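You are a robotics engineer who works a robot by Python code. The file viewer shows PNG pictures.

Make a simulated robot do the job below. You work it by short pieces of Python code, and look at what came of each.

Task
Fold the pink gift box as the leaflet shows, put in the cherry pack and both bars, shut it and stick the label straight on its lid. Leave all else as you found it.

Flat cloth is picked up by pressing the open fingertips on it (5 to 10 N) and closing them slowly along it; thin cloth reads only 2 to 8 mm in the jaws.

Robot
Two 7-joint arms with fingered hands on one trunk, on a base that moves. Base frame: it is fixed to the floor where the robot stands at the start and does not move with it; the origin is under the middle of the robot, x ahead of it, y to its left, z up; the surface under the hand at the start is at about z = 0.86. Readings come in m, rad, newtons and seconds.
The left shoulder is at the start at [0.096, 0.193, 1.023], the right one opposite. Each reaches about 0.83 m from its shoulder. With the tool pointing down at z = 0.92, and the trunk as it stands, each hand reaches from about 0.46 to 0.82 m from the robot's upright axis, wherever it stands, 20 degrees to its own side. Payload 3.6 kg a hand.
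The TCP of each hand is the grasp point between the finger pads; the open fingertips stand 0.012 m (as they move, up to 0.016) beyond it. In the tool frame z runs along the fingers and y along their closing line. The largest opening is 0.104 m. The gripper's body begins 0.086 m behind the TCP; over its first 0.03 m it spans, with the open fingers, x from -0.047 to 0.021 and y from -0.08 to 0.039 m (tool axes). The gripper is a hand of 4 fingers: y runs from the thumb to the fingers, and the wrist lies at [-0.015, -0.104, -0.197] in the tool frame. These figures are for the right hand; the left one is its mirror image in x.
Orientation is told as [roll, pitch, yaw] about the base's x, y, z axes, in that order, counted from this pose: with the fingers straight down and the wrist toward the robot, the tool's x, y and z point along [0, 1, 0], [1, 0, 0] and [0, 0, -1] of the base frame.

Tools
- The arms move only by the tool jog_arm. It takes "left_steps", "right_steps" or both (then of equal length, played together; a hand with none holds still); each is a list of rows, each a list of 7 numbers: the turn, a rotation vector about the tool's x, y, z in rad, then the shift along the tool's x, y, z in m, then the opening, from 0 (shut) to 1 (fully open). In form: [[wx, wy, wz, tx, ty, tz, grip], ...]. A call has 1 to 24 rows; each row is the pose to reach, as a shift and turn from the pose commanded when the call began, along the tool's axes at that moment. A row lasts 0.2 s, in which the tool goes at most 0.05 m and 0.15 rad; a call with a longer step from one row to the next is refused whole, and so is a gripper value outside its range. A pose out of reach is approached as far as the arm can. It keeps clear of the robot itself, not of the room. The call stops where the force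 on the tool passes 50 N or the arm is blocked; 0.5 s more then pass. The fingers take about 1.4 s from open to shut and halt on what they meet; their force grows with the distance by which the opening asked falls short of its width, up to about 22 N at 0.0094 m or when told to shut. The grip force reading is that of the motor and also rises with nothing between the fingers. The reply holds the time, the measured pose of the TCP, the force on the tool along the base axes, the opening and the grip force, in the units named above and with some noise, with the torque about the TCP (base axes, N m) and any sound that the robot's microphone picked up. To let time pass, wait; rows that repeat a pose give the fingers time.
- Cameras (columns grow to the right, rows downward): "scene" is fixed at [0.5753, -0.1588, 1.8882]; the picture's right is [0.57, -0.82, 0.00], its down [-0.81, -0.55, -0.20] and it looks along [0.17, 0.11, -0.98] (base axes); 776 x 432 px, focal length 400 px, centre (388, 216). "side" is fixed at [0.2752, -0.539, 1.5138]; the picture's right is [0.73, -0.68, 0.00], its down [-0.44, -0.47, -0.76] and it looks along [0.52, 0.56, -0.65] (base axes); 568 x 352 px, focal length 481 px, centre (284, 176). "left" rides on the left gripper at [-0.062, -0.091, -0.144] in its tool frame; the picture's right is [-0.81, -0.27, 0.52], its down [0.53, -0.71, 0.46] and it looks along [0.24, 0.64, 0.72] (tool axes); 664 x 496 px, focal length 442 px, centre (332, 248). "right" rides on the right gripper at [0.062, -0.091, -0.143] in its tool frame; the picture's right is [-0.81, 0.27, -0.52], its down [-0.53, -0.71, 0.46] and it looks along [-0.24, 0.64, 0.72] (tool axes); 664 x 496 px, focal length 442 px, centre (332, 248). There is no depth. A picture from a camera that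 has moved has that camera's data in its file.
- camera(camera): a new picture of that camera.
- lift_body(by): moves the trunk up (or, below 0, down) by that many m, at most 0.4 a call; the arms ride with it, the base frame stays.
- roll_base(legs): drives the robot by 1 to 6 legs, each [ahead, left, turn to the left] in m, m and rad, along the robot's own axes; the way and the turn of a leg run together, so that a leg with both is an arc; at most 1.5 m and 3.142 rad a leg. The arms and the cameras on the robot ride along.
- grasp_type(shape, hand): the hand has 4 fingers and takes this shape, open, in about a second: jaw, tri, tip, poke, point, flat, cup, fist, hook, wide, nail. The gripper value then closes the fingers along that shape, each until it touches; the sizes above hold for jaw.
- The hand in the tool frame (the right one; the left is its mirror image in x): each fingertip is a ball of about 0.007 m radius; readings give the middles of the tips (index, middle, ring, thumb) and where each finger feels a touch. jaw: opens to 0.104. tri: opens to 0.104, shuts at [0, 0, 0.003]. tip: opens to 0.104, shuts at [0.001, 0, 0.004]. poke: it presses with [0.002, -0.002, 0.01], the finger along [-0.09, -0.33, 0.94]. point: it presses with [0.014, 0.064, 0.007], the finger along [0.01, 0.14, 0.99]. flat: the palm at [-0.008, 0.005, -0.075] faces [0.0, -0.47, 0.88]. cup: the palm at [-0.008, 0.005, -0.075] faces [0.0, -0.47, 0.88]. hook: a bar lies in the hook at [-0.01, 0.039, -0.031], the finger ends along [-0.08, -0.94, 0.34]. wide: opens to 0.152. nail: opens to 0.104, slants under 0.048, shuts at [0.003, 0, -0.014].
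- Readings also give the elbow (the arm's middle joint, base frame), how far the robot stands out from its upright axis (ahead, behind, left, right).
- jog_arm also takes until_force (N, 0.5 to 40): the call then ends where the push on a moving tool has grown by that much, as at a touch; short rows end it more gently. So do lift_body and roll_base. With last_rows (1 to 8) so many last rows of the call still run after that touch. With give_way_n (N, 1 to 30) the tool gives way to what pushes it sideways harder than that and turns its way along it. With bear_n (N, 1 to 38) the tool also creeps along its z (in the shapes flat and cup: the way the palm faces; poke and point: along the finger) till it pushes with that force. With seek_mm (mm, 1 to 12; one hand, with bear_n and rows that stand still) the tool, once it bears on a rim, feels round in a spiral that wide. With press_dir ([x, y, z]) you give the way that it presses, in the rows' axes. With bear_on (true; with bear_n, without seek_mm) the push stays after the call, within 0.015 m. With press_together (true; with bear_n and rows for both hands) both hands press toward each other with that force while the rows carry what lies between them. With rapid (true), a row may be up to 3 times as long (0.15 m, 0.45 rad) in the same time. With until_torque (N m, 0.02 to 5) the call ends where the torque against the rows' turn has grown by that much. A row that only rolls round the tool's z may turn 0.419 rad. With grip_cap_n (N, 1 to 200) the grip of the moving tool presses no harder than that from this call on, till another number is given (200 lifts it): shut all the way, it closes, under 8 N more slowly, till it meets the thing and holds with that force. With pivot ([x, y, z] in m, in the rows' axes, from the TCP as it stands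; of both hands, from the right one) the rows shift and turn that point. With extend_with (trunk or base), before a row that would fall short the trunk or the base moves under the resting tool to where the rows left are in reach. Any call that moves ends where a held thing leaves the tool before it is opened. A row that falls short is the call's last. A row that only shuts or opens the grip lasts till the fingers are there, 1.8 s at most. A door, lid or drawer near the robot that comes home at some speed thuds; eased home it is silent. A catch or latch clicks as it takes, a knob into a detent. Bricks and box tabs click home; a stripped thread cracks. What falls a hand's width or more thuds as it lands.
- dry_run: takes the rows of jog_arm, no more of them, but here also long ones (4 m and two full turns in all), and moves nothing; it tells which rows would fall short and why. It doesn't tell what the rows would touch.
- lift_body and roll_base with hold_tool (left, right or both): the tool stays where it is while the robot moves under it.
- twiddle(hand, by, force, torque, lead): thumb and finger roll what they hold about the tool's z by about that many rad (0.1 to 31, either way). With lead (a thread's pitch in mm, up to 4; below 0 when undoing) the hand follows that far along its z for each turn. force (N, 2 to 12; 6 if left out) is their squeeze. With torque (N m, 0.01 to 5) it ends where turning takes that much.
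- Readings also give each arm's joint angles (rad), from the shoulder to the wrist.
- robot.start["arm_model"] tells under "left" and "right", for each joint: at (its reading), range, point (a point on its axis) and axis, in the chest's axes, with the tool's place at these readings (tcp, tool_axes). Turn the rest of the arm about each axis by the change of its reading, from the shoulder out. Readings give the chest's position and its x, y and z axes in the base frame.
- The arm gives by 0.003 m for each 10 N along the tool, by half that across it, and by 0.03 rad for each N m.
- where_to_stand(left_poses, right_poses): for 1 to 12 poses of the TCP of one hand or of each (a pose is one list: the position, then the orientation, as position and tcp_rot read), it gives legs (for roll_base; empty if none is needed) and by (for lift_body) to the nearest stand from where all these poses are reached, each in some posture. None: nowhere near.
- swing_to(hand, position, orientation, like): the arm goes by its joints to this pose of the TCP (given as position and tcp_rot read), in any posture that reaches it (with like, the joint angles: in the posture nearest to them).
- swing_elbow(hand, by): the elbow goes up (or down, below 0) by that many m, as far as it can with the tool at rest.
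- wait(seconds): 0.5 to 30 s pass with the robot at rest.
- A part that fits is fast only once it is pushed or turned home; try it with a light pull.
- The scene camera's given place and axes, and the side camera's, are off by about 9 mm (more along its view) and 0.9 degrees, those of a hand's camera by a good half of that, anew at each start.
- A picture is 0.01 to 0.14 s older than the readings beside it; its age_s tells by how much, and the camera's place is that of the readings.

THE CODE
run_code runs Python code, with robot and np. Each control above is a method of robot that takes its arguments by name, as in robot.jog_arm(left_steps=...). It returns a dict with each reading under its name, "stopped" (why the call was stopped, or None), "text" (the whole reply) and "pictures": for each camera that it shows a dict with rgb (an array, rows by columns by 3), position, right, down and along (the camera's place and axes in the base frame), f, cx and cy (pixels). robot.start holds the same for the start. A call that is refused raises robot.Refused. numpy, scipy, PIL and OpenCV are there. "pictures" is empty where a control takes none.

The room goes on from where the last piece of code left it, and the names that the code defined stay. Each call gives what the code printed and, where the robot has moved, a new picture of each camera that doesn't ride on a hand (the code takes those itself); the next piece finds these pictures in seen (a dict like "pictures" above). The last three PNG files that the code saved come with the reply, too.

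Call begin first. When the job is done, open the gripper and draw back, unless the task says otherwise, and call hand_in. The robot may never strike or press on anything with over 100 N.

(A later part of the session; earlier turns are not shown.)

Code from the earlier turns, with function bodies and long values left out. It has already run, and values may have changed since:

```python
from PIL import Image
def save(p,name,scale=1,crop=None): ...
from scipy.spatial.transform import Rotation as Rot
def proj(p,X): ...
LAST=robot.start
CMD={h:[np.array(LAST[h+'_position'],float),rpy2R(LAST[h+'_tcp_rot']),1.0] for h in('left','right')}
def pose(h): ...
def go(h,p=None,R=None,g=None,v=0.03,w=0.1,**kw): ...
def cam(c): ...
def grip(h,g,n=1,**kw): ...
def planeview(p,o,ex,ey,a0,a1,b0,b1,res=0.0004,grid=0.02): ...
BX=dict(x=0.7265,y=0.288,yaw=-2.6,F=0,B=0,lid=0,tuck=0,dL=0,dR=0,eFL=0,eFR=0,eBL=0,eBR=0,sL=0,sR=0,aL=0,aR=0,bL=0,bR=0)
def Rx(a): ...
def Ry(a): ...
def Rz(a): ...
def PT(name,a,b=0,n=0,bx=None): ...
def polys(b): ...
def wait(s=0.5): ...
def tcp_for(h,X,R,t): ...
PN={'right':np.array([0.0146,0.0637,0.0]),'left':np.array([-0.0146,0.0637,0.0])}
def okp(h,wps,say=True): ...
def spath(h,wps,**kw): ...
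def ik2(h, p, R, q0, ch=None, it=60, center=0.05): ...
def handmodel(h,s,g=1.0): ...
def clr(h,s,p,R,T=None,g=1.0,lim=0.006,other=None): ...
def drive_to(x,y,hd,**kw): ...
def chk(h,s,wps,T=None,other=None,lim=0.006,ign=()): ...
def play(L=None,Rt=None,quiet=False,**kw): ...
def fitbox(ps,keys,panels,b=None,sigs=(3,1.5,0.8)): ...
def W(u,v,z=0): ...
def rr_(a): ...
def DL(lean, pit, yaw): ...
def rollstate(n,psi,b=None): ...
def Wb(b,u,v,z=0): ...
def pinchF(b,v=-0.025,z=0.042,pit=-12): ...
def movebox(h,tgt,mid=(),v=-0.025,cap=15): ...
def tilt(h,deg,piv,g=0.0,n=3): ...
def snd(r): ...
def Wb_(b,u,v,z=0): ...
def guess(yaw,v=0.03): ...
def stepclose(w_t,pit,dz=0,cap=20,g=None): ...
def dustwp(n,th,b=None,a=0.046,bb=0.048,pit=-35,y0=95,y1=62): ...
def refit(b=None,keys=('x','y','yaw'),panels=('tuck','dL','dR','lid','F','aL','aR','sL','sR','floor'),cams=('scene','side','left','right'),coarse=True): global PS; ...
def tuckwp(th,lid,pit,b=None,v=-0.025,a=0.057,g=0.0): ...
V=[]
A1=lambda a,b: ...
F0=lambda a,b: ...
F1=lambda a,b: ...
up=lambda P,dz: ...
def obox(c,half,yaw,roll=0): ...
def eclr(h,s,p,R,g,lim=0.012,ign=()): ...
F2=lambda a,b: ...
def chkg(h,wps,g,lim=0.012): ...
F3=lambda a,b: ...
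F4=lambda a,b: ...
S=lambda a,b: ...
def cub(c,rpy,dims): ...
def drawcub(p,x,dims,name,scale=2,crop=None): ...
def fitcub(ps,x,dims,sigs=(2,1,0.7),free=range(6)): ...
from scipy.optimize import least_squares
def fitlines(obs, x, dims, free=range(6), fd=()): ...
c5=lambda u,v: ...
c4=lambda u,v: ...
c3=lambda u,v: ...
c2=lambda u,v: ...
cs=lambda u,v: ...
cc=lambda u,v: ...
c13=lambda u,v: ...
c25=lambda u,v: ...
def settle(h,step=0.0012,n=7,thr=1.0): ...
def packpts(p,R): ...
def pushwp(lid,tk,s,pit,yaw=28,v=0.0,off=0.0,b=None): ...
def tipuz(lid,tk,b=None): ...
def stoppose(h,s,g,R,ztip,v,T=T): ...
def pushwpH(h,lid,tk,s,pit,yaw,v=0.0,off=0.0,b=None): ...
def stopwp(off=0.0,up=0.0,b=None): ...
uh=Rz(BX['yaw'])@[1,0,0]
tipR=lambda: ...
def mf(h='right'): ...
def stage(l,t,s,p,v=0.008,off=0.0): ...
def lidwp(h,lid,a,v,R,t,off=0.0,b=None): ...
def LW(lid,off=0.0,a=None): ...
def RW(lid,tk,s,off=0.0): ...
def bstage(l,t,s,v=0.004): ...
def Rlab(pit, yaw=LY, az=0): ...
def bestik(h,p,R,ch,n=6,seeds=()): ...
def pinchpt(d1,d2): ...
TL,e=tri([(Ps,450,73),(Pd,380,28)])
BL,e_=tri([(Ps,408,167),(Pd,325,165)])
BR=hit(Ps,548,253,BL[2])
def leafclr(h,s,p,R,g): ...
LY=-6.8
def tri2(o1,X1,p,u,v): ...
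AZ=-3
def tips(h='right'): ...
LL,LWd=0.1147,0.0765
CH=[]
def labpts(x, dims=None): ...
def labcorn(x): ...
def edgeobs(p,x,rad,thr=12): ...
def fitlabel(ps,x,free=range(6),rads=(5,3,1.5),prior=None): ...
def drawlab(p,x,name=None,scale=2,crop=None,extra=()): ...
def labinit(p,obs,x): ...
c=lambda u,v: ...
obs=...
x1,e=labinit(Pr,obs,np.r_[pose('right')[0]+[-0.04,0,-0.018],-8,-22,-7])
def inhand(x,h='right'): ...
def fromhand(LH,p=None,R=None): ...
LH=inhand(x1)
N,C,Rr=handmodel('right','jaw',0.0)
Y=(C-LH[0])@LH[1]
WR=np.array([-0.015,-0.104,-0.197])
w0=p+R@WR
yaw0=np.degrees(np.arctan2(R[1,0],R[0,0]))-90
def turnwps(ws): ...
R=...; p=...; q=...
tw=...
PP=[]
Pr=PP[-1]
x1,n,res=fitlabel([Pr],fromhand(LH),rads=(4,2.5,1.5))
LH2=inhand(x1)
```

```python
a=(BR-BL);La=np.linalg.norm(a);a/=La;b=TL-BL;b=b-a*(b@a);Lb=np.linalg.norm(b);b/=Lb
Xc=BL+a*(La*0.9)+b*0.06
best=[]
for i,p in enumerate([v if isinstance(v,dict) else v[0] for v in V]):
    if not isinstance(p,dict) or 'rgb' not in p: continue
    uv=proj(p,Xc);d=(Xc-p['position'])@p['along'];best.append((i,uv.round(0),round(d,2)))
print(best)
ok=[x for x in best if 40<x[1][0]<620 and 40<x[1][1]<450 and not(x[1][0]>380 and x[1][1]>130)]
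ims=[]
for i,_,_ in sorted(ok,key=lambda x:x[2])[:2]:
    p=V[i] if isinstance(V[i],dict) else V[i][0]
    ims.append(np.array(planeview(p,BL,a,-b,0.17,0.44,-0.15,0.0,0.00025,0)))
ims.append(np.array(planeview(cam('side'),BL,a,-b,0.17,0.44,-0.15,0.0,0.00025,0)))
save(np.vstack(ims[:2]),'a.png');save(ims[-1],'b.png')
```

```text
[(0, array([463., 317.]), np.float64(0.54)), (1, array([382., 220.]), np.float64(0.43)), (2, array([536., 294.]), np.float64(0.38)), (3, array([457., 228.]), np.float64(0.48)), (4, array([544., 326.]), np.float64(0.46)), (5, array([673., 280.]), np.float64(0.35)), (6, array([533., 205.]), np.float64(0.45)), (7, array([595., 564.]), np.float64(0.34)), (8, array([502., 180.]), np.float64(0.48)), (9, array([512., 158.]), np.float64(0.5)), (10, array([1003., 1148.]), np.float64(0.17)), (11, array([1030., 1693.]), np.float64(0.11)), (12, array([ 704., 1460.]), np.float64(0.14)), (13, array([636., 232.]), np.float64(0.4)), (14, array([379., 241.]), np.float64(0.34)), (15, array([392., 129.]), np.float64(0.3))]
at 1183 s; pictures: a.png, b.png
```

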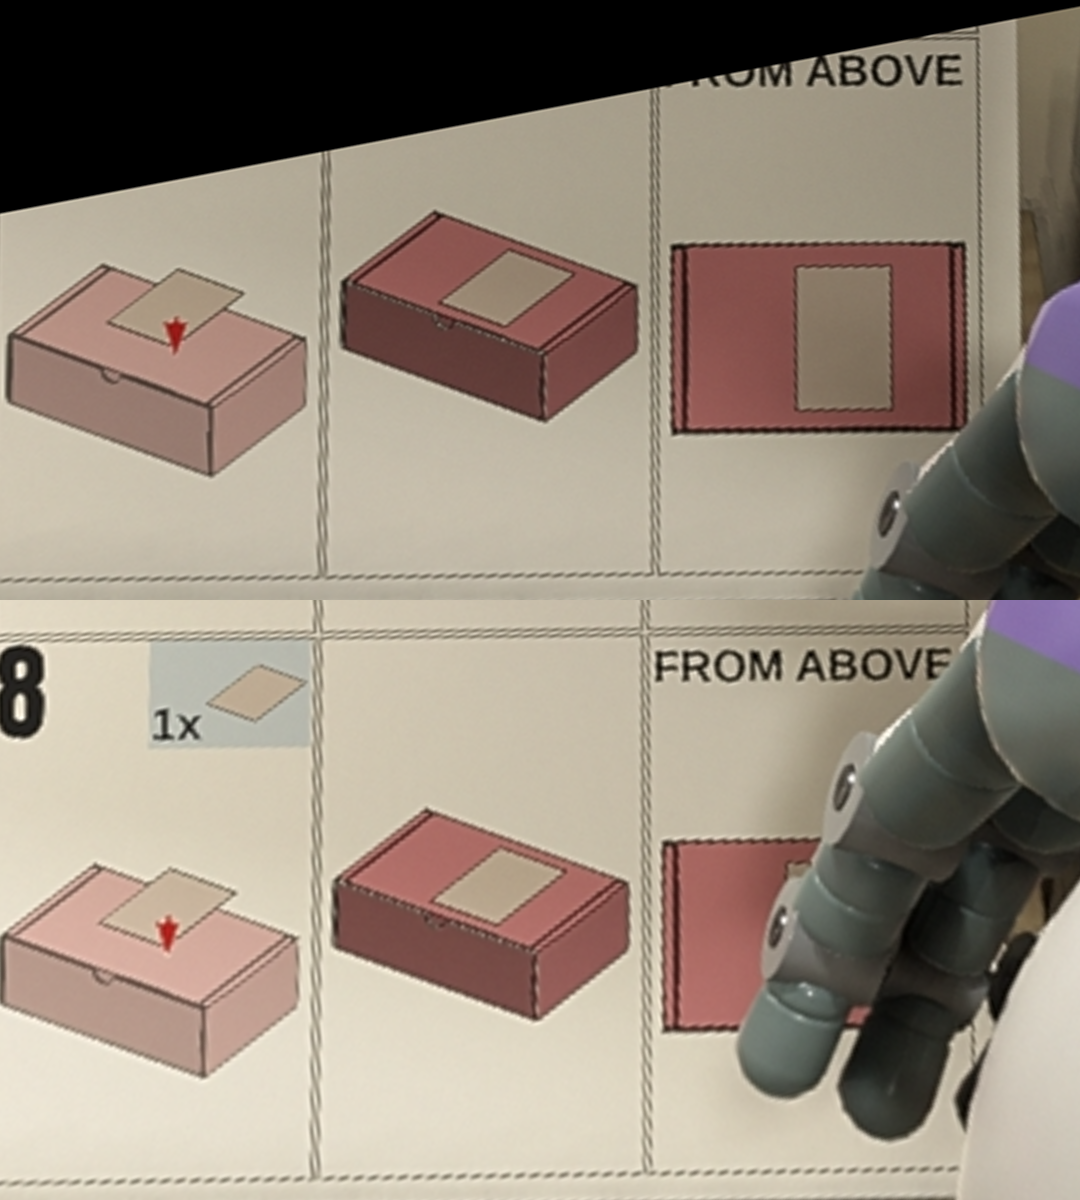

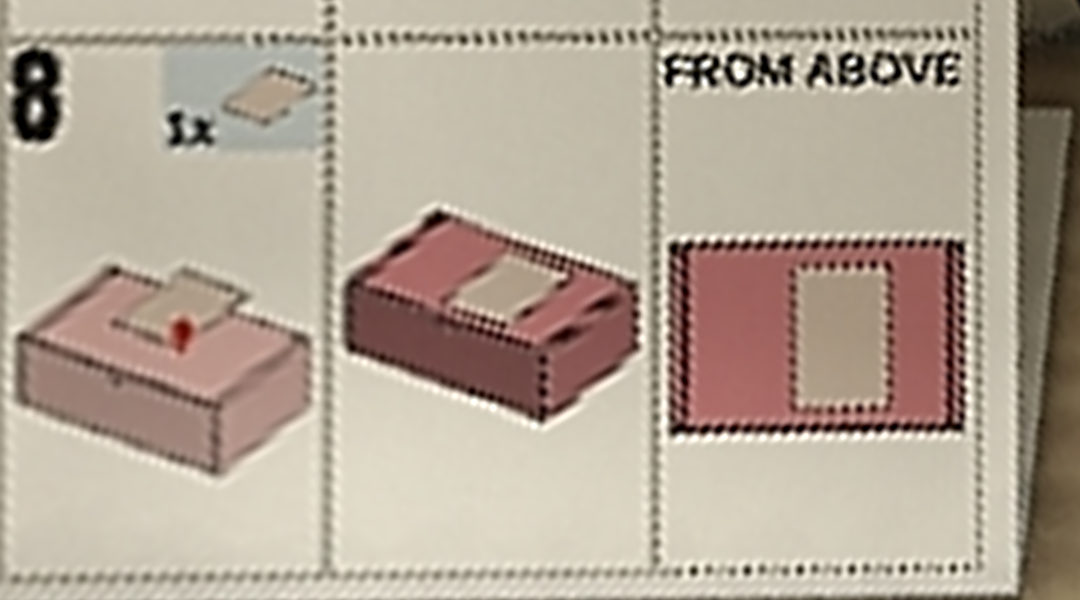

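```python
wait(0.5);Pr=cam('right');x1,n,res=fitlabel([Pr],x1,rads=(3,1.5));LH2=inhand(x1);print(LH2[0].round(4),np.degrees(Rot.from_matrix(LH[1].T@LH2[1]).as_rotvec()).round(1),n,res)
print('touch in label',((np.array(LAST['right_touch'])-LH2[0])@LH2[1]*1000).round(1).tolist())
Rt_=DL(-8,-6,-42);print('lid z by touch',(np.array([0.6107,0.2125,0.9315])+Rt_@np.array([-0.012,0.0602,0.0063])).round(4),'model',PT('lid',0.09,0.08,-0.0013).round(4))
def lidz(u): return PT('lid',0.074-u,0,-0.0013)[2]
def labtarget(tilt,h,u0=0.001,v0=-0.020,b=None):
    b=b or BX;yaw=b['yaw']+180;R=Rz(yaw)@Ry(-tilt)
    far=Wb_(b,u0+LL/2,v0,0);far[2]=lidz(u0+LL/2)+h
    return far+R[:,0]*LL/2,R
def handfor(c,Rl,LH): 
    R=Rl@LH[1].T;return c-R@LH[0],R
LHc=((LH[0]+LH2[0])/2,LH2[1]);LHc=(LHc[0]-LHc[1][:,2]*0.002,LHc[1])
for tl in(14,16,18,20,22):
    p,R=handfor(*labtarget(tl,0.001),LHc);print(tl,p.round(3),[clr('right','jaw',p,R,BX,g,0.006) for g in(0.0,0.08)])
pH,RH=handfor(*labtarget(20,0.02),LHc)
RLp=DL(-8,2,-55)
pL=tcp_for('left',W(0.046,-0.020,0.115),RLp,PN['left'])
print(clr('left','point',pL-[0,0,0.03],RLp,BX,1.0,0.05,('right','jaw',pH,RH,0.0)))
q,err,mg,P=ik2('left',pL-[0,0,0.03],RLp,LAST['left_joint angles']);print(q.round(2),err,mg,P[3])
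spath('right',[(pH,RH,0.0)],v=0.012);print(LAST['right_joint angles'])
```

```text
[-0.0066 -0.0073  0.0447] [ 1.9 -1.7  0.9] [105] 0.14
touch in label [[42.0, 9.4, -2.7], [41.8, -7.0, -2.9], [42.1, -23.0, -2.8], [42.5, 3.0, -2.8]]
lid z by touch [0.6477 0.1632 0.9332] model [0.6515 0.1604 0.9336]
14 [0.635 0.057 0.96 ] [{'F:mid': -2, 'F:ring': 5, 'lid:mid': 1, 'tuck:mid': 1}, {'F:idx': 4, 'F:mid': -7, 'F:ring': -1, 'lid:mid': -2, 'lid:mid2': 2, 'lid:ring': 2, 'lid:ring2': 2, 'lid:ringT': 5, 'tuck:mid': -2, 'tuck:ring': 2}]
16 [0.636 0.057 0.964] [{'F:mid': 2, 'lid:mid': 6, 'tuck:mid': 6}, {'F:mid': -2, 'F:ring': 4, 'lid:mid': 2, 'lid:mid2': 5, 'lid:ring': 6, 'lid:ring2': 6, 'tuck:mid': 2}]
18 [0.637 0.057 0.967] [{}, {'F:mid': 3}]
20 [0.638 0.057 0.97 ] [{}, {}]
22 [0.639 0.058 0.974] [{}, {}]
{'B:idx': 30, 'B:idxT': 21, 'B:mid': 35, 'B:mid2': 44, 'B:ring': 34, 'B:ring2': 39, 'B:thT': 50, 'lid:idx': 22, 'lid:idxT': 4, 'lid:mid': 32, 'lid:mid2': 34, 'lid:ring': 34, 'lid:ring2': 37, 'lid:th': 30, 'lid:th2': 25, 'lid:thT': 32, 'other:th': 39, 'other:th2': 40, 'other:thT': 47}
[ 1.16  0.58 -0.73  1.13  1.39 -1.28 -0.69] 1.7147811356658072e-16 0.7227664535664293 [0.3936 0.2876 1.1309]
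R p [0.637  0.0583 0.9893] rpy [  21.9   64.1 -157.1] F [-0.2, -0.1, 0.4] w 0.0 gf 10.1 elb [ 0.47 -0.18  1.24]
    ['right_touch: [[0.007, 0.0002, 0.0024], [-0.0107, -0.0015, 0.0031], [-0.0277, -0.003, 0.0003], [-0.0003, -0.0004, 0.0035]]', 'stops so far: 2']
[1.726, -0.131, -1.847, 1.426, 0.993, -1.456, -1.552]
at 1185 s; pictures: scene, side
```

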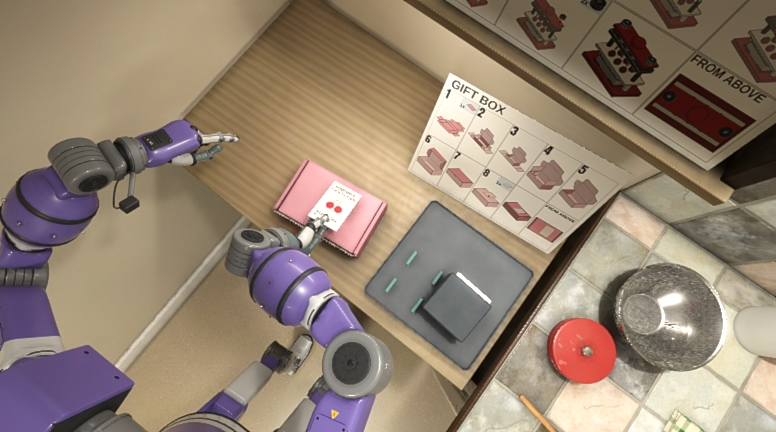

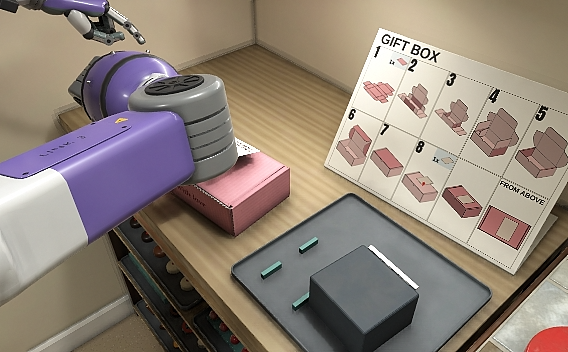

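```python
othR=lambda:('right','jaw',*pose('right'),0.0)
pLw=tcp_for('left',W(0.05,0.035,0.125),RLp,PN['left'])
wl=[(np.array([0.64,0.25,1.06]),DL(-5,-3,-40),1.0),(pLw,RLp,1.0)]
print(chk('left','point',wl,other=othR(),lim=0.03))
spath('left',wl);print(LAST['left_joint angles']);wait(0.5)
PS=[cam(c) for c in('scene','side','left','right')]
pan=['lid','aL','aR','sL','sR','F']
for nm,ps in(('right',PS[3:]),('left',PS[2:3]),('scene',PS[:1]),('all',PS)):
    print(nm,fitbox(ps,['x','y','yaw'],pan,BX,sigs=(1.5,0.8)))
x1,n,res=fitlabel([PS[3]],fromhand(LH2),rads=(4,2.5,1.5));print('R',x1.round(4),n,res)
x2,n,res=fitlabel([PS[2]],x1,rads=(8,4,2));print('L',x2.round(4),n,res)
x3,n,res=fitlabel([PS[0]],x1,free=(0,1,5),rads=(2,1.5));print('S',x3.round(4),n,res)
print('touch in label',((np.array(LAST['right_touch'])-inhand(x1)[0])@inhand(x1)[1]*1000).round(1).tolist())
def tgtrect(b=None,u0=0.001,v0=-0.02):
    b=b or BX;Q=np.array([Wb_(b,u0+a*LL/2,v0+c*LWd/2,0) for a,c in((1,1),(1,-1),(-1,-1),(-1,1))]);Q[:,2]=[lidz(u0+a*LL/2) for a in(1,1,-1,-1)];return Q
Pol=polys(BX)
drawlab(PS[3],x1,'a.png',1.5,extra=[tgtrect(),Pol['lid'],Pol['aR'],Pol['aL']]);drawlab(PS[2],x1,'b.png',1.5,extra=[tgtrect(),Pol['lid'],Pol['aR'],Pol['aL']])
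```

```text
{}
L p [0.6979 0.1799 0.9873] rpy [ -8.2   1.8 -55.1] F [0.2, -0.1, 0.4] w 0.0002 gf 0.1 elb [0.39 0.3  1.14]
    ['right_touch: [[0.0069, -0.0005, 0.0027], [-0.009, -0.0019, 0.0033], [-0.0266, -0.0022, -0.0005], [-0.0012, -0.001, 0.0029]]', 'stops so far: 2']
[1.166, 0.606, -0.527, 1.117, 1.337, -1.468, -0.757]
right {'x': 0.6766, 'y': 0.082, 'yaw': 5.0}
left {'x': 0.6726, 'y': 0.0825, 'yaw': 5.2}
scene {'x': 0.6753, 'y': 0.0822, 'yaw': 4.5}
all {'x': 0.6742, 'y': 0.0825, 'yaw': 5.5}
R [   0.6798    0.0627    0.9763    1.2944  -19.7395 -174.9858] [106] 0.11
L [   0.6778    0.0638    0.9766    1.4422  -19.9983 -175.0865] [109] 0.14
S [   0.678     0.0616    0.9763    1.2944  -19.7395 -175.2837] [117] 0.27
touch in label [[42.2, 8.4, -1.4], [40.4, -9.4, -1.5], [42.3, -26.5, -2.2], [41.1, 1.4, -1.1]]
at 1188 s; pictures: scene, side, a.png, b.png
```

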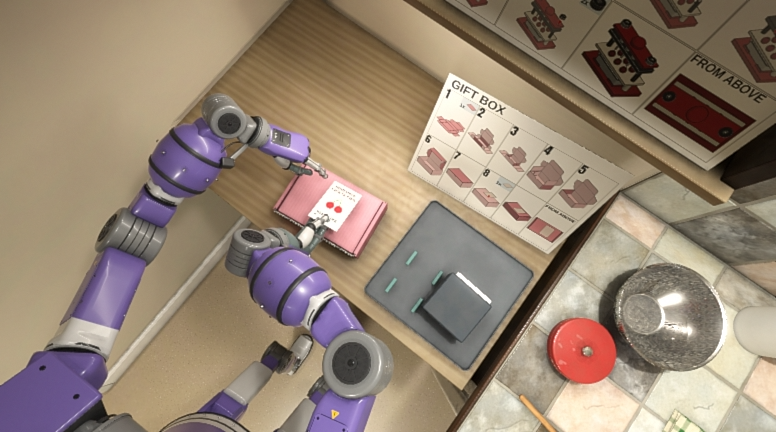

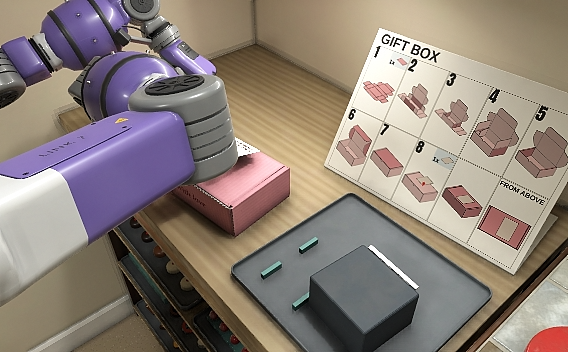

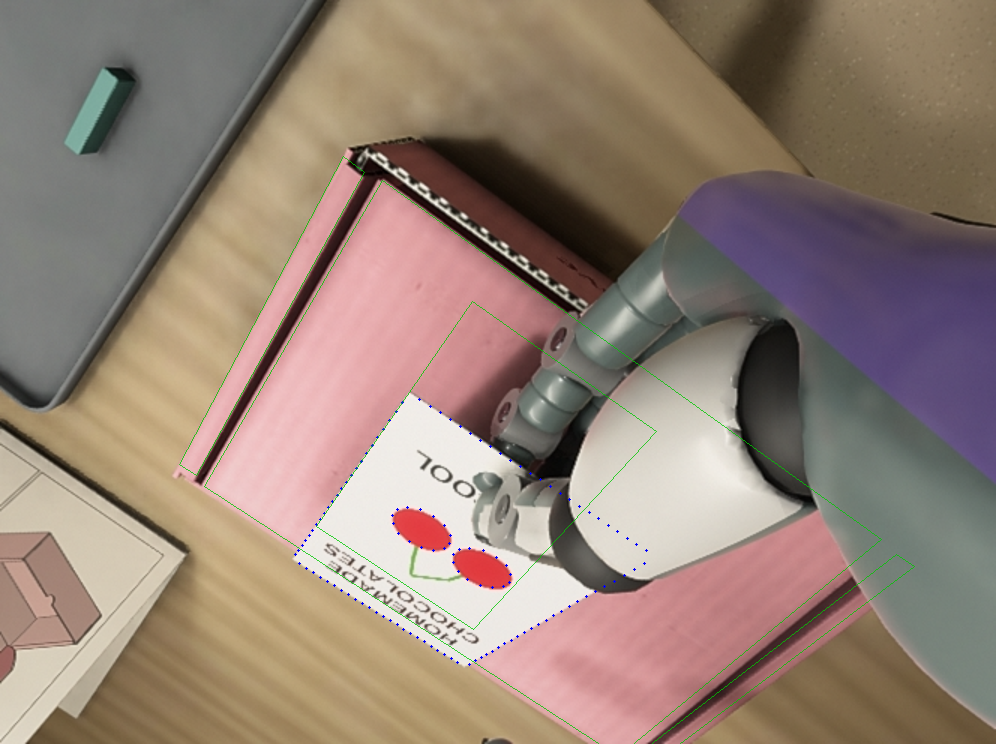

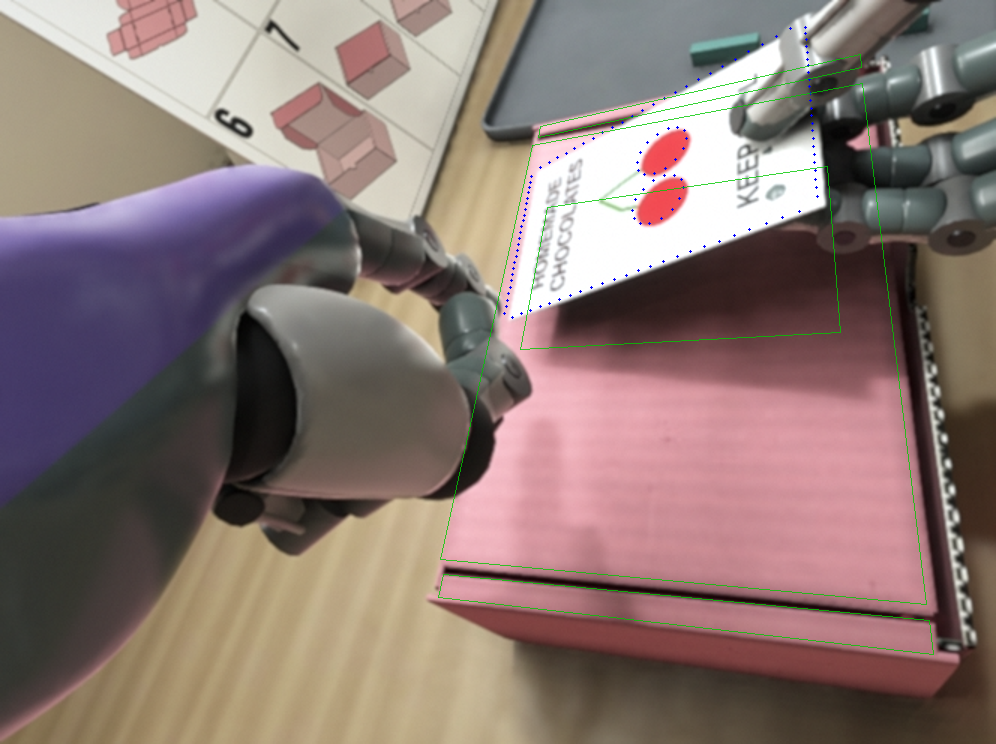

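```python
def movelab(xn,dpos,droll=0,dyaw=0,dpit=0):
    # hand pose that changes the label's pose by so much
    R_=Rz(xn[5])@Ry(xn[4])@Rx(xn[3]);Rn=Rz(xn[5]+dyaw)@Ry(xn[4]+dpit)@Rx(xn[3]+droll);dR=Rn@R_.T
    p,R,_=CMD['right'];c=np.array(xn[:3]);return c+np.array(dpos)+dR@(p-c),dR@R
p,R=movelab(x1,[0.0025,0.0,-0.018],-1.3,0.1)
spath('right',[(p,R,0.0)],v=0.004);
pL=tcp_for('left',W(0.047,-0.020,0.102),RLp,PN['left'])
wl=[(pL+[0,0.015,0.012],RLp,1.0),(pL,RLp,1.0)];print(chk('left','point',wl,other=othR(),lim=0.02))
spath('left',wl,v=0.012);wait(0.5)
PS=[cam(c) for c in('scene','side','left','right')]
for nm,ps in(('right',PS[3:]),('left',PS[2:3]),('scene',PS[:1])):
    print(nm,fitbox(ps,['x','y','yaw'],pan,BX,sigs=(1.5,0.8)))
xg=x1+[0.0025,0,-0.018,-1.3,0,0.1]
x1,n,res=fitlabel([PS[3]],xg,rads=(4,2.5,1.5));print('R',x1.round(4),n,res,labcorn(x1)[:,2].round(4))
x2,n,res=fitlabel([PS[2]],x1-[0.002,-0.001,0,0,0,0],rads=(5,3,2));print('L',x2.round(4),n,res,labcorn(x2)[:,2].round(4))
x3,n,res=fitlabel([PS[0]],x1,free=(0,1,5),rads=(2,1.5));print('S',x3.round(4),n,res)
print('touch in label',((np.array(LAST['right_touch'])-inhand(x1)[0])@inhand(x1)[1]*1000).round(1).tolist(),'lid z',lidz(0.058))
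tipL=lambda: pose('left')[0]+pose('left')[1]@np.array(LAST['left_fingertips'][0])
Rl=Rz(x1[5])@Ry(x1[4])@Rx(x1[3]);print('left tip in label',((tipL()-x1[:3])@Rl*1000).round(1))
save(PS[3],'a.png',3,crop=(150,220,480,496));save(PS[2],'b.png',2.5,crop=(250,30,664,360))
```

```text
R p [0.6409 0.0585 0.9715] rpy [  19.    64.3 -160.2] F [0.2, 0.4, -0.6] w 0.0 gf 10.0 elb [ 0.46 -0.19  1.2 ]
    ['right_touch: [[0.0073, 0.0001, 0.0023], [-0.0091, -0.0021, 0.0033], [-0.0267, -0.0034, 0.0001], [0.0004, -0.0009, 0.0027]]', 'stops so far: 2']
{}
L p [0.6988 0.1277 0.9644] rpy [ -7.8   1.8 -55.2] F [-0.4, -0.7, 0.1] w 0.0002 gf 0.0 elb [0.4  0.28 1.12]
    ['right_touch: [[0.0072, 0.0004, 0.0026], [-0.0103, -0.0015, 0.0038], [-0.0272, -0.0034, -0.0006], [0.0006, -0.0004, 0.0032]]', 'stops so far: 2']
right {'x': 0.6772, 'y': 0.0817, 'yaw': 5.2}
left {'x': 0.6736, 'y': 0.0824, 'yaw': 5.6}
scene {'x': 0.6752, 'y': 0.0821, 'yaw': 4.5}
R [   0.6833    0.0628    0.958     0.0583  -19.9741 -175.0093] [106] 0.11 [0.9776 0.9776 0.9384 0.9385]
L [   0.681     0.0638    0.9562   -0.036   -20.0473 -174.9768] [90] 0.16 [0.9758 0.9759 0.9366 0.9365]
S [   0.6808    0.0615    0.958     0.0583  -19.9741 -175.5344] [107] 0.27
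touch in label [[42.8, 6.6, -1.6], [40.5, -10.0, -2.1], [42.4, -26.8, -3.2], [42.3, 1.1, -1.6]] lid z 0.9355779437332268
left tip in label [-35.7  -1.3  19.6]
at 1191 s; pictures: scene, side, a.png, b.png
```

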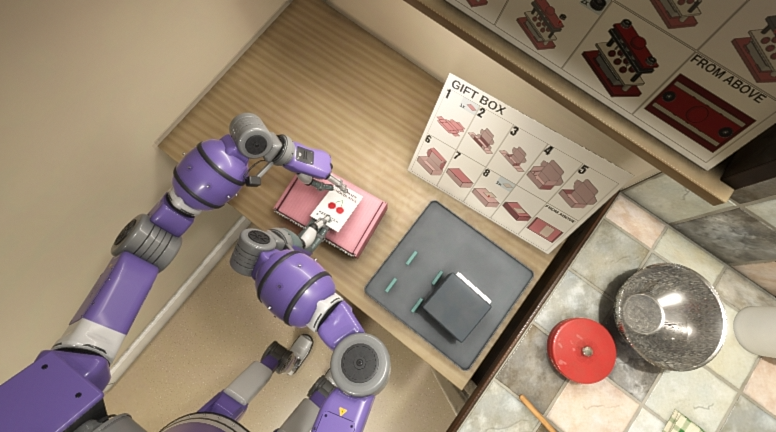

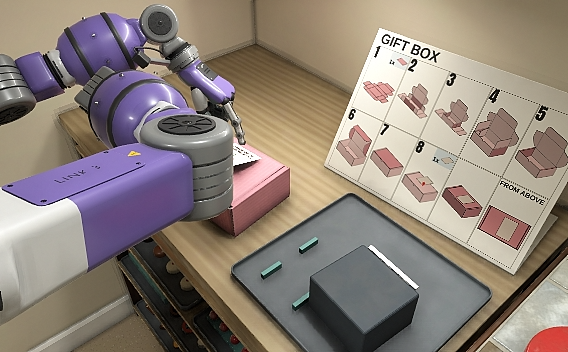

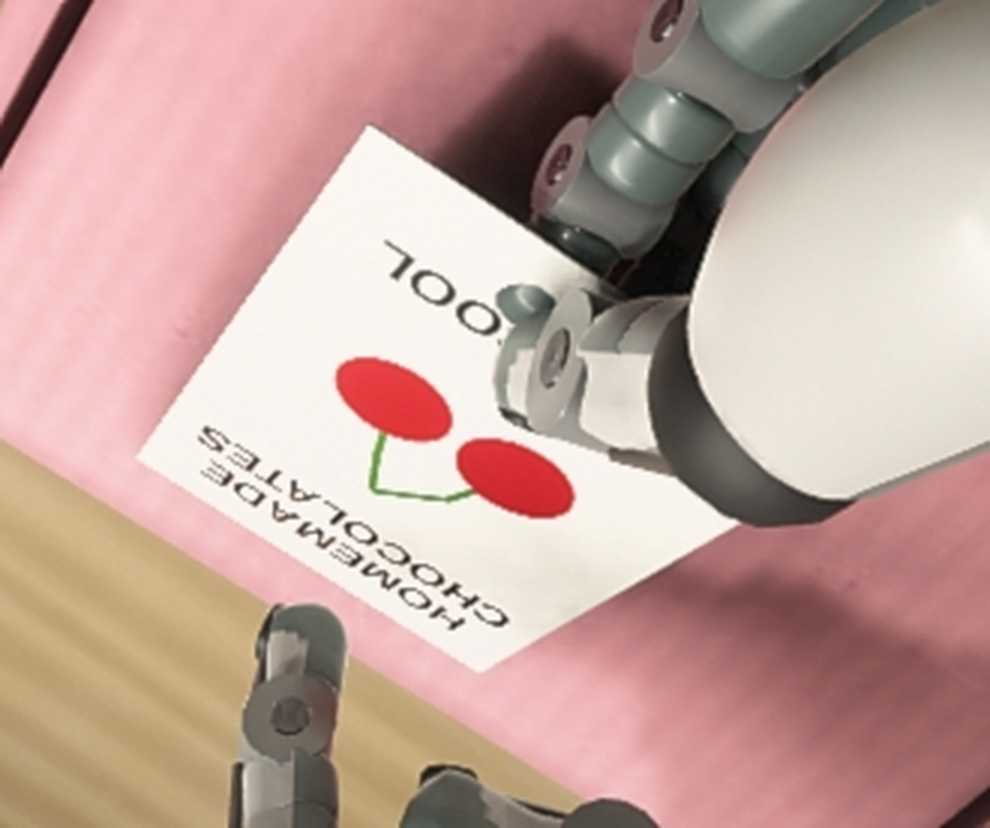

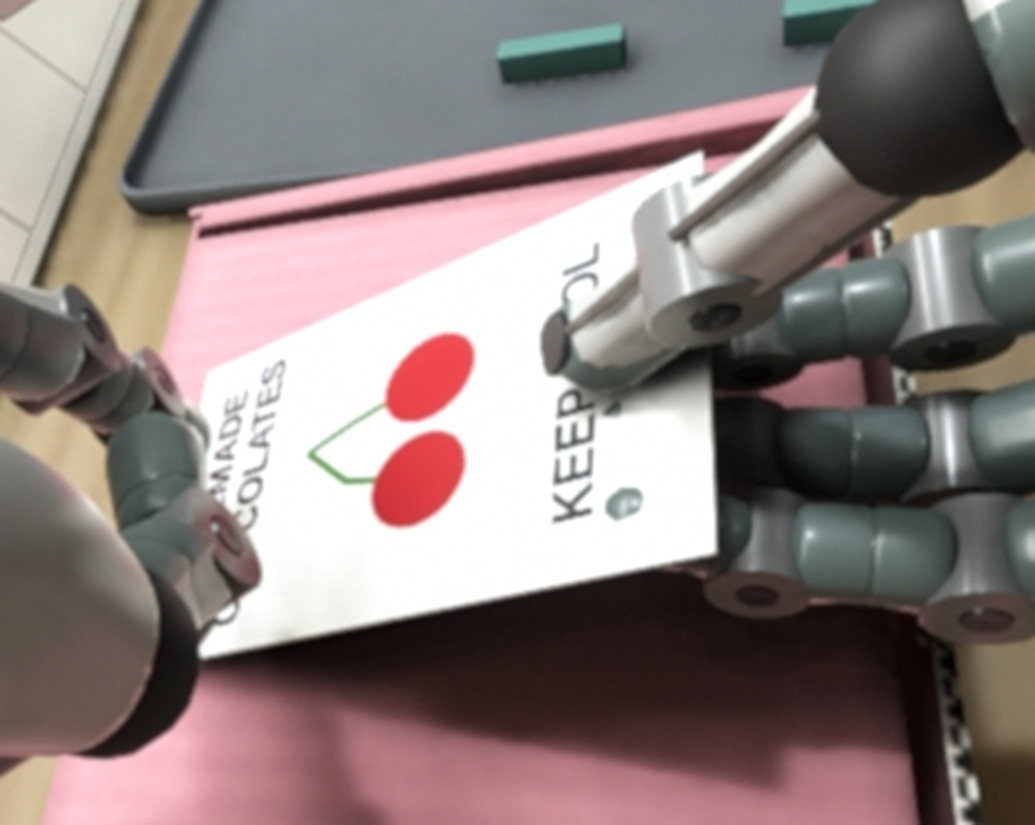

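```python
go('left',CMD['left'][0]+uh*0.001-[0,0,0.010],v=0.004,quiet=True)
for k in range(9):
    r=wait(0.5);print(r['left_position'],r['left_mean force'],r.get('left_touch'),r['right_mean force'],snd(r))
    if r['left_mean force'][2]>1.0 and r.get('left_touch'): break
    r=go('left',CMD['left'][0]-[0,0,0.001],quiet=True)
    if snd(r): print(snd(r))
PS=[cam(c) for c in('scene','side','left','right')]
x1,n,res=fitlabel([PS[3]],x1,rads=(4,2.5,1.5));print('R',x1.round(4),n,res,labcorn(x1)[:,2].round(4))
save(PS[3],'a.png',3,crop=(150,220,480,496));save(PS[2],'b.png',2.5,crop=(250,30,664,360))
```

```text
[0.6993, 0.1258, 0.9547] [0.15, -0.18, -0.41] None [0.38, -0.05, 0.11] []
[0.7019, 0.1269, 0.9543] [-0.02, -0.32, -0.02] None [-0.06, 0.42, -0.22] []
[0.7013, 0.128, 0.952] [0.17, -0.02, 0.04] None [0.16, -0.42, -0.15] []
[0.7013, 0.128, 0.952] [0.24, -0.35, 0.34] None [-0.13, -0.01, -0.1] []
[0.7014, 0.1272, 0.9497] [0.0, 0.24, 0.23] None [0.05, 0.13, -0.28] []
[0.7017, 0.1269, 0.948] [-0.1, 0.02, 0.09] None [-0.03, -0.39, 0.05] []
[0.7011, 0.1264, 0.9478] [0.27, 0.09, -0.26] None [-0.07, 0.38, -0.15] []
[0.7011, 0.1264, 0.9479] [-0.07, -0.15, 0.01] None [-0.02, -0.21, -0.11] []
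[0.7008, 0.1276, 0.9468] [0.36, -0.02, 0.94] [[-0.015, 0.0624, 0.0059], None, None, None] [-0.29, -0.01, 0.16] []
R [   0.6831    0.0627    0.9579    0.0277  -20.4673 -175.1022] [100] 0.14 [0.978  0.9779 0.9378 0.9378]
at 1201 s; pictures: scene, side, a.png, b.png
```

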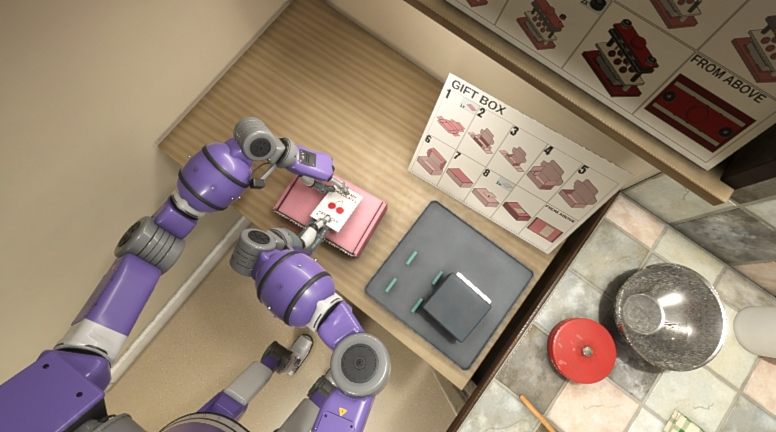

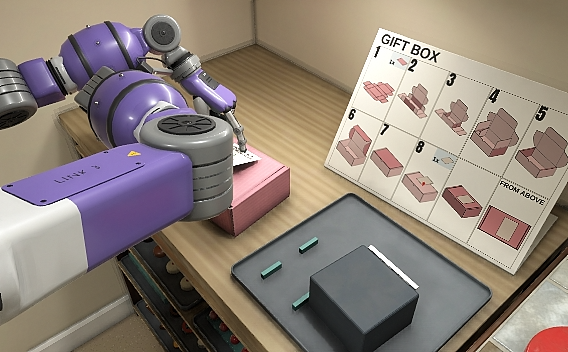

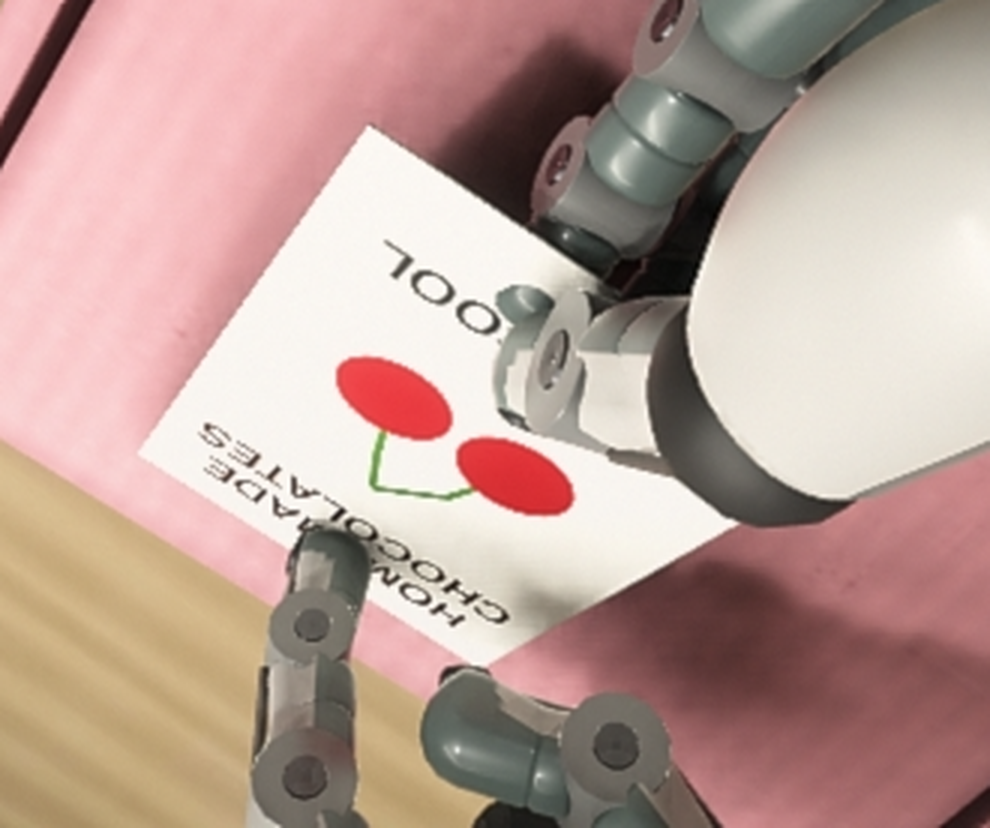

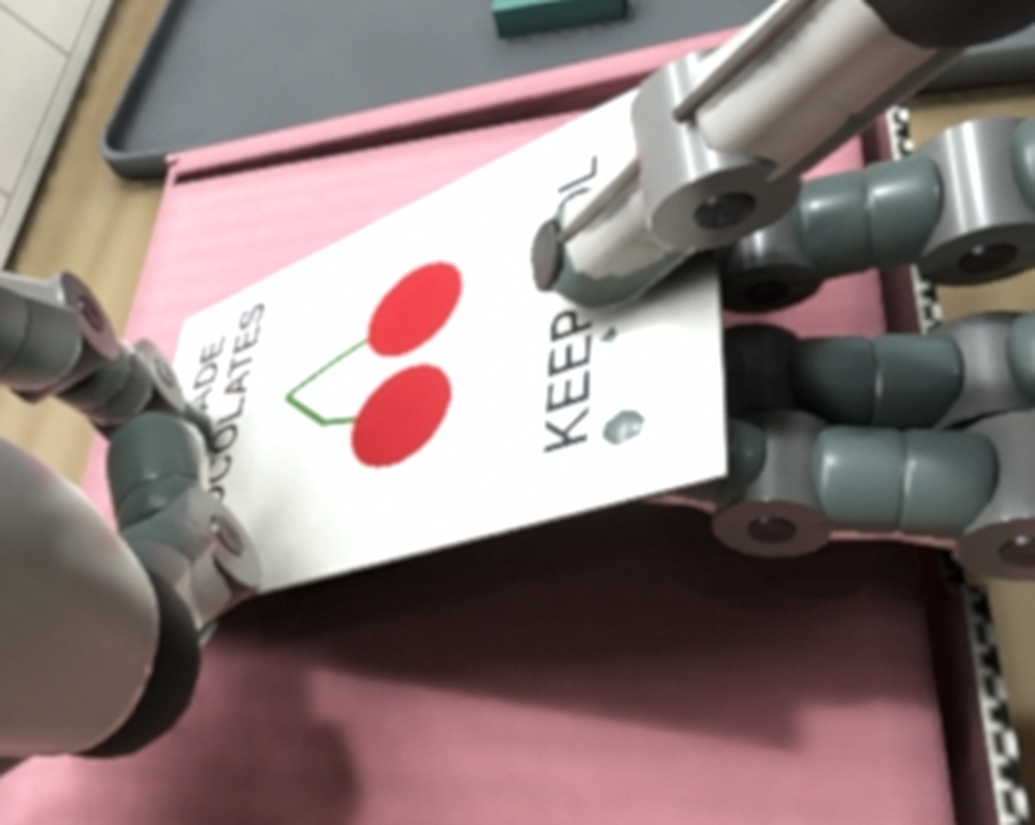

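```python
pd=CMD['left'][1].T@np.array([0,0,-1.0])
r=grip('left',1.0,6,bear_n=2,bear_on=True,press_dir=[float(v) for v in pd]);print([l for l in r['text'].split('\n') if 'bear' in l or 'push' in l])
r=wait(0.5);print(r['left_position'],r['left_mean force'],r.get('left_touch'))
p,R,_=CMD['right']
r=play(None,[(p+[0,0,0.001],R,0.04),(p+[0,0,0.002],R,0.07),(p+[0,0,0.003],R,0.10),(p+[0,0,0.003],R,0.10)]);r=wait(0.5)
print(r['left_position'],r['left_mean force'],r.get('left_touch'),r['right_mean force'],r.get('right_touch'),r['right_fingertips'])
PS=[cam(c) for c in('scene','side','left','right')]
x1,n,res=fitlabel([PS[3]],x1,rads=(6,4,2.5,1.5));print('R',x1.round(4),n,res,labcorn(x1)[:,2].round(4))
save(PS[3],'a.png',3,crop=(150,220,480,496));save(PS[2],'b.png',2.5,crop=(250,30,664,360))
```

```text
L p [0.7009 0.1258 0.9462] rpy [ -7.9   1.6 -55.2] F [0.6, -1.6, 0.6] w 0.0958 gf 0.1 elb [0.39 0.27 1.11]
    ['left_mean force: [0.41, 0.47, 1.85]', 'left_still pressing with: 2', 'left_touch: [[-0.0153, 0.0617, 0.0051], -, -, -]', 'right_mean force: [-0.26, 0.02, -0.21]', 'right_touch: [[0.0064, 0.0003, 0.0025], [-0.0101, -0.0016, 0.0026], [-0.0276, -0.003, 0.0], [-0.0003, -0.0009, 0.0033]]', 'stops so far: 2']
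[]
[0.7011, 0.1257, 0.946] [0.32, 0.23, 1.32] [[-0.0143, 0.0626, 0.0055], None, None, None]
R p [0.6394 0.0584 0.974 ] rpy [  19.1   64.2 -160.2] F [0.3, 0.7, 0.3] w 0.0104 gf 0.1 elb [ 0.46 -0.19  1.18]
    ['left_still pressing with: 2', 'left_touch: [[-0.015, 0.0621, 0.0046], -, -, -]', 'stops so far: 2']
[0.7011, 0.1256, 0.9459] [0.39, 0.06, 2.02] [[-0.0149, 0.0619, 0.0051], None, None, None] [-0.47, -0.44, -0.3] None [[0.0057, 0.0113, 0.0032], [-0.0108, 0.0115, 0.0042], [-0.0282, 0.0129, 0.0007], [-0.0001, -0.0134, 0.0026]]
R [   0.6815    0.0643    0.9556    0.0794  -19.0211 -175.2236] [93] 0.14 [0.9743 0.9742 0.9368 0.9369]
at 1205 s; pictures: scene, side, a.png, b.png
```

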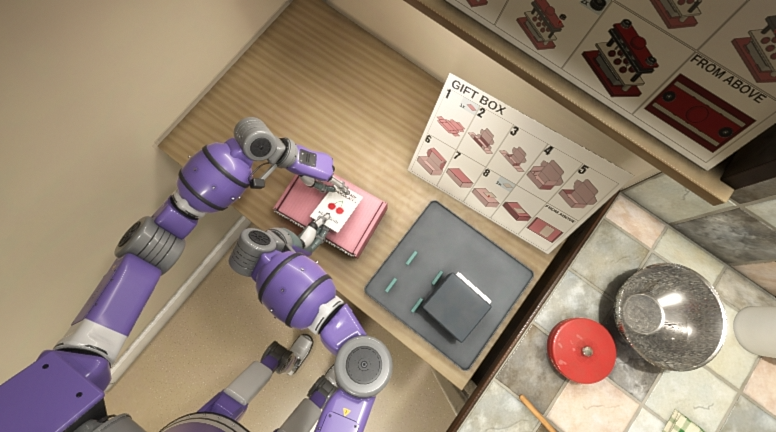

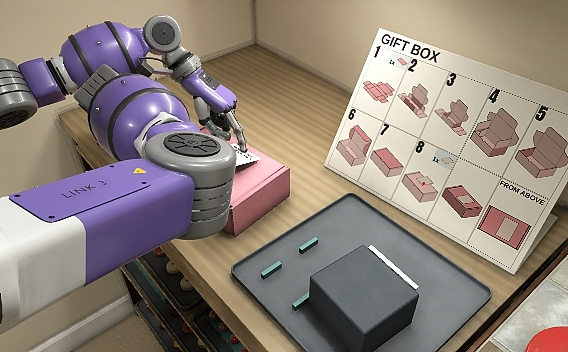

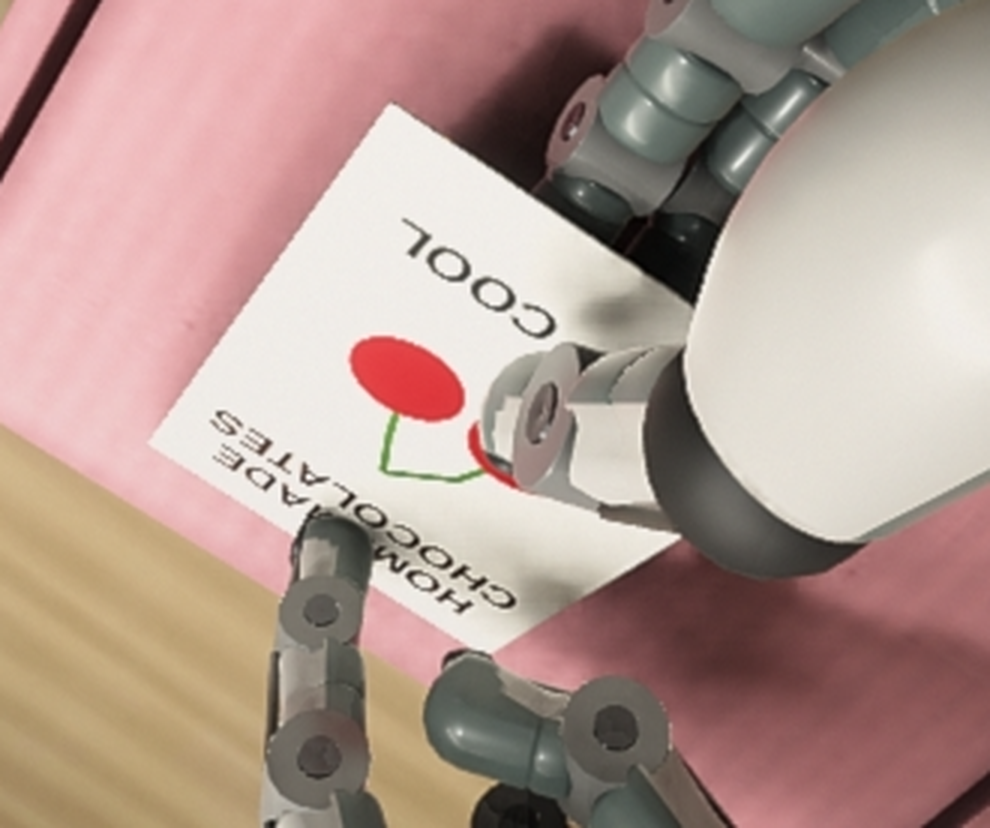

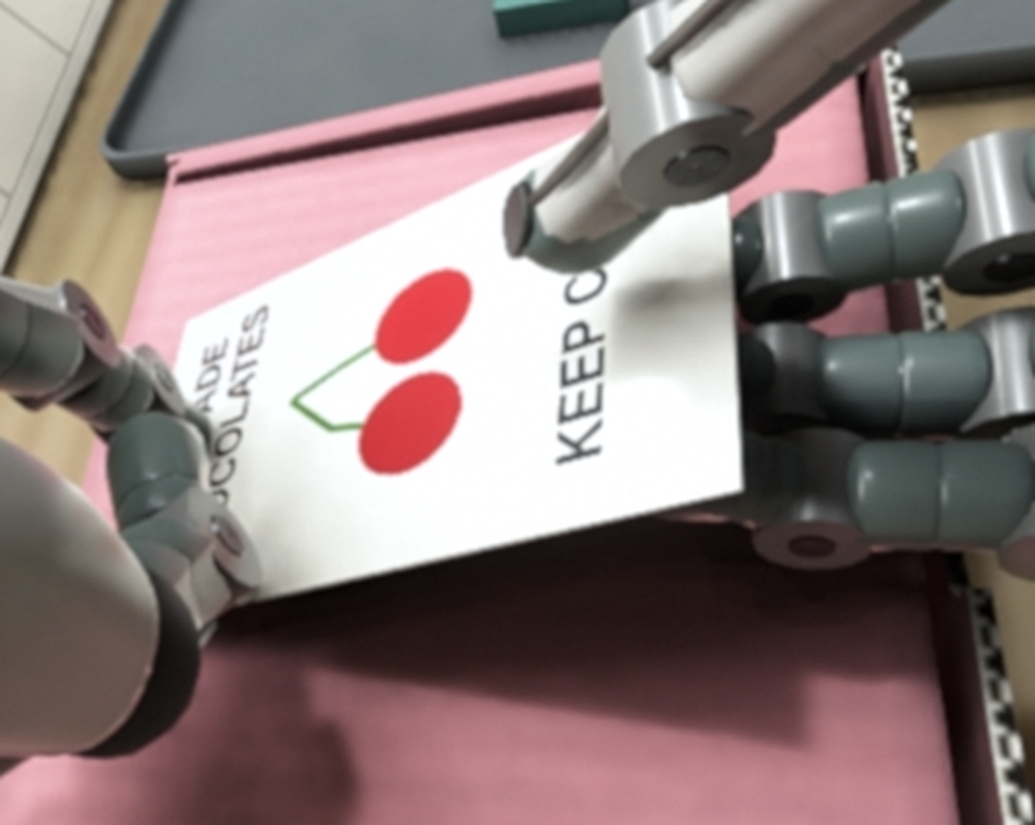

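```python
p,R,_=CMD['right']
wr=[(p-uh*0.008-[0,0,0.001],R,0.10),(p-uh*0.016-[0,0,0.005],R,0.10),(p-uh*0.026-[0,0,0.009],R,0.10),(p-uh*0.042-[0,0,0.009],R,0.10)]
print(chkg('right',wr,0.10,0.008))
ims=[]
for w_ in wr:
    r=spath('right',[w_],v=0.0015,quiet=True);s_=snd(r);r=wait(0.5)
    print(r['left_position'],r['left_mean force'],r['right_mean force'],r.get('right_touch'),s_,snd(r))
    P=cam('left');ims.append(np.array(Image.fromarray(P['rgb'].astype(np.uint8)).crop((250,30,664,360)).resize((621,495),Image.LANCZOS)))
save(np.vstack([np.hstack(ims[:2]),np.hstack(ims[2:4])]),'a.png')
PS=[cam(c) for c in('scene','side','left','right')]
xg=np.r_[W(0.001,-0.02,0)[:2],lidz(0.0),0,1.5,-174.8]
x1,n,res=fitlabel([PS[3]],xg,rads=(8,4,2.5,1.5));print('R',x1.round(4),n,res,labcorn(x1)[:,2].round(4))
drawlab(PS[3],x1,'b.png',1.5,extra=[tgtrect(dict(BX,x=0.677,y=0.082,yaw=5.1))])
```

```text
{'F:mid': 6, 'F:mid2': 5, 'F:ring2': 5}
[0.701, 0.1256, 0.9458] [0.25, -0.23, 1.53] [0.04, 0.07, 0.11] None [] []
[0.7004, 0.1249, 0.9441] [0.37, 0.02, 1.42] [0.02, -0.04, -0.05] None [] []
[0.7014, 0.1264, 0.9423] [-0.34, 0.14, 0.58] [-0.28, 0.07, 0.34] None [] []
[0.7016, 0.1262, 0.942] [0.48, -0.21, 2.2] [-0.19, -0.09, 0.24] None [] []
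R [   0.6781    0.0637    0.9362    0.1803    1.5153 -175.2501] [105] 0.1 [0.9348 0.9345 0.9376 0.9378]
at 1215 s; pictures: scene, side, a.png, b.png
```

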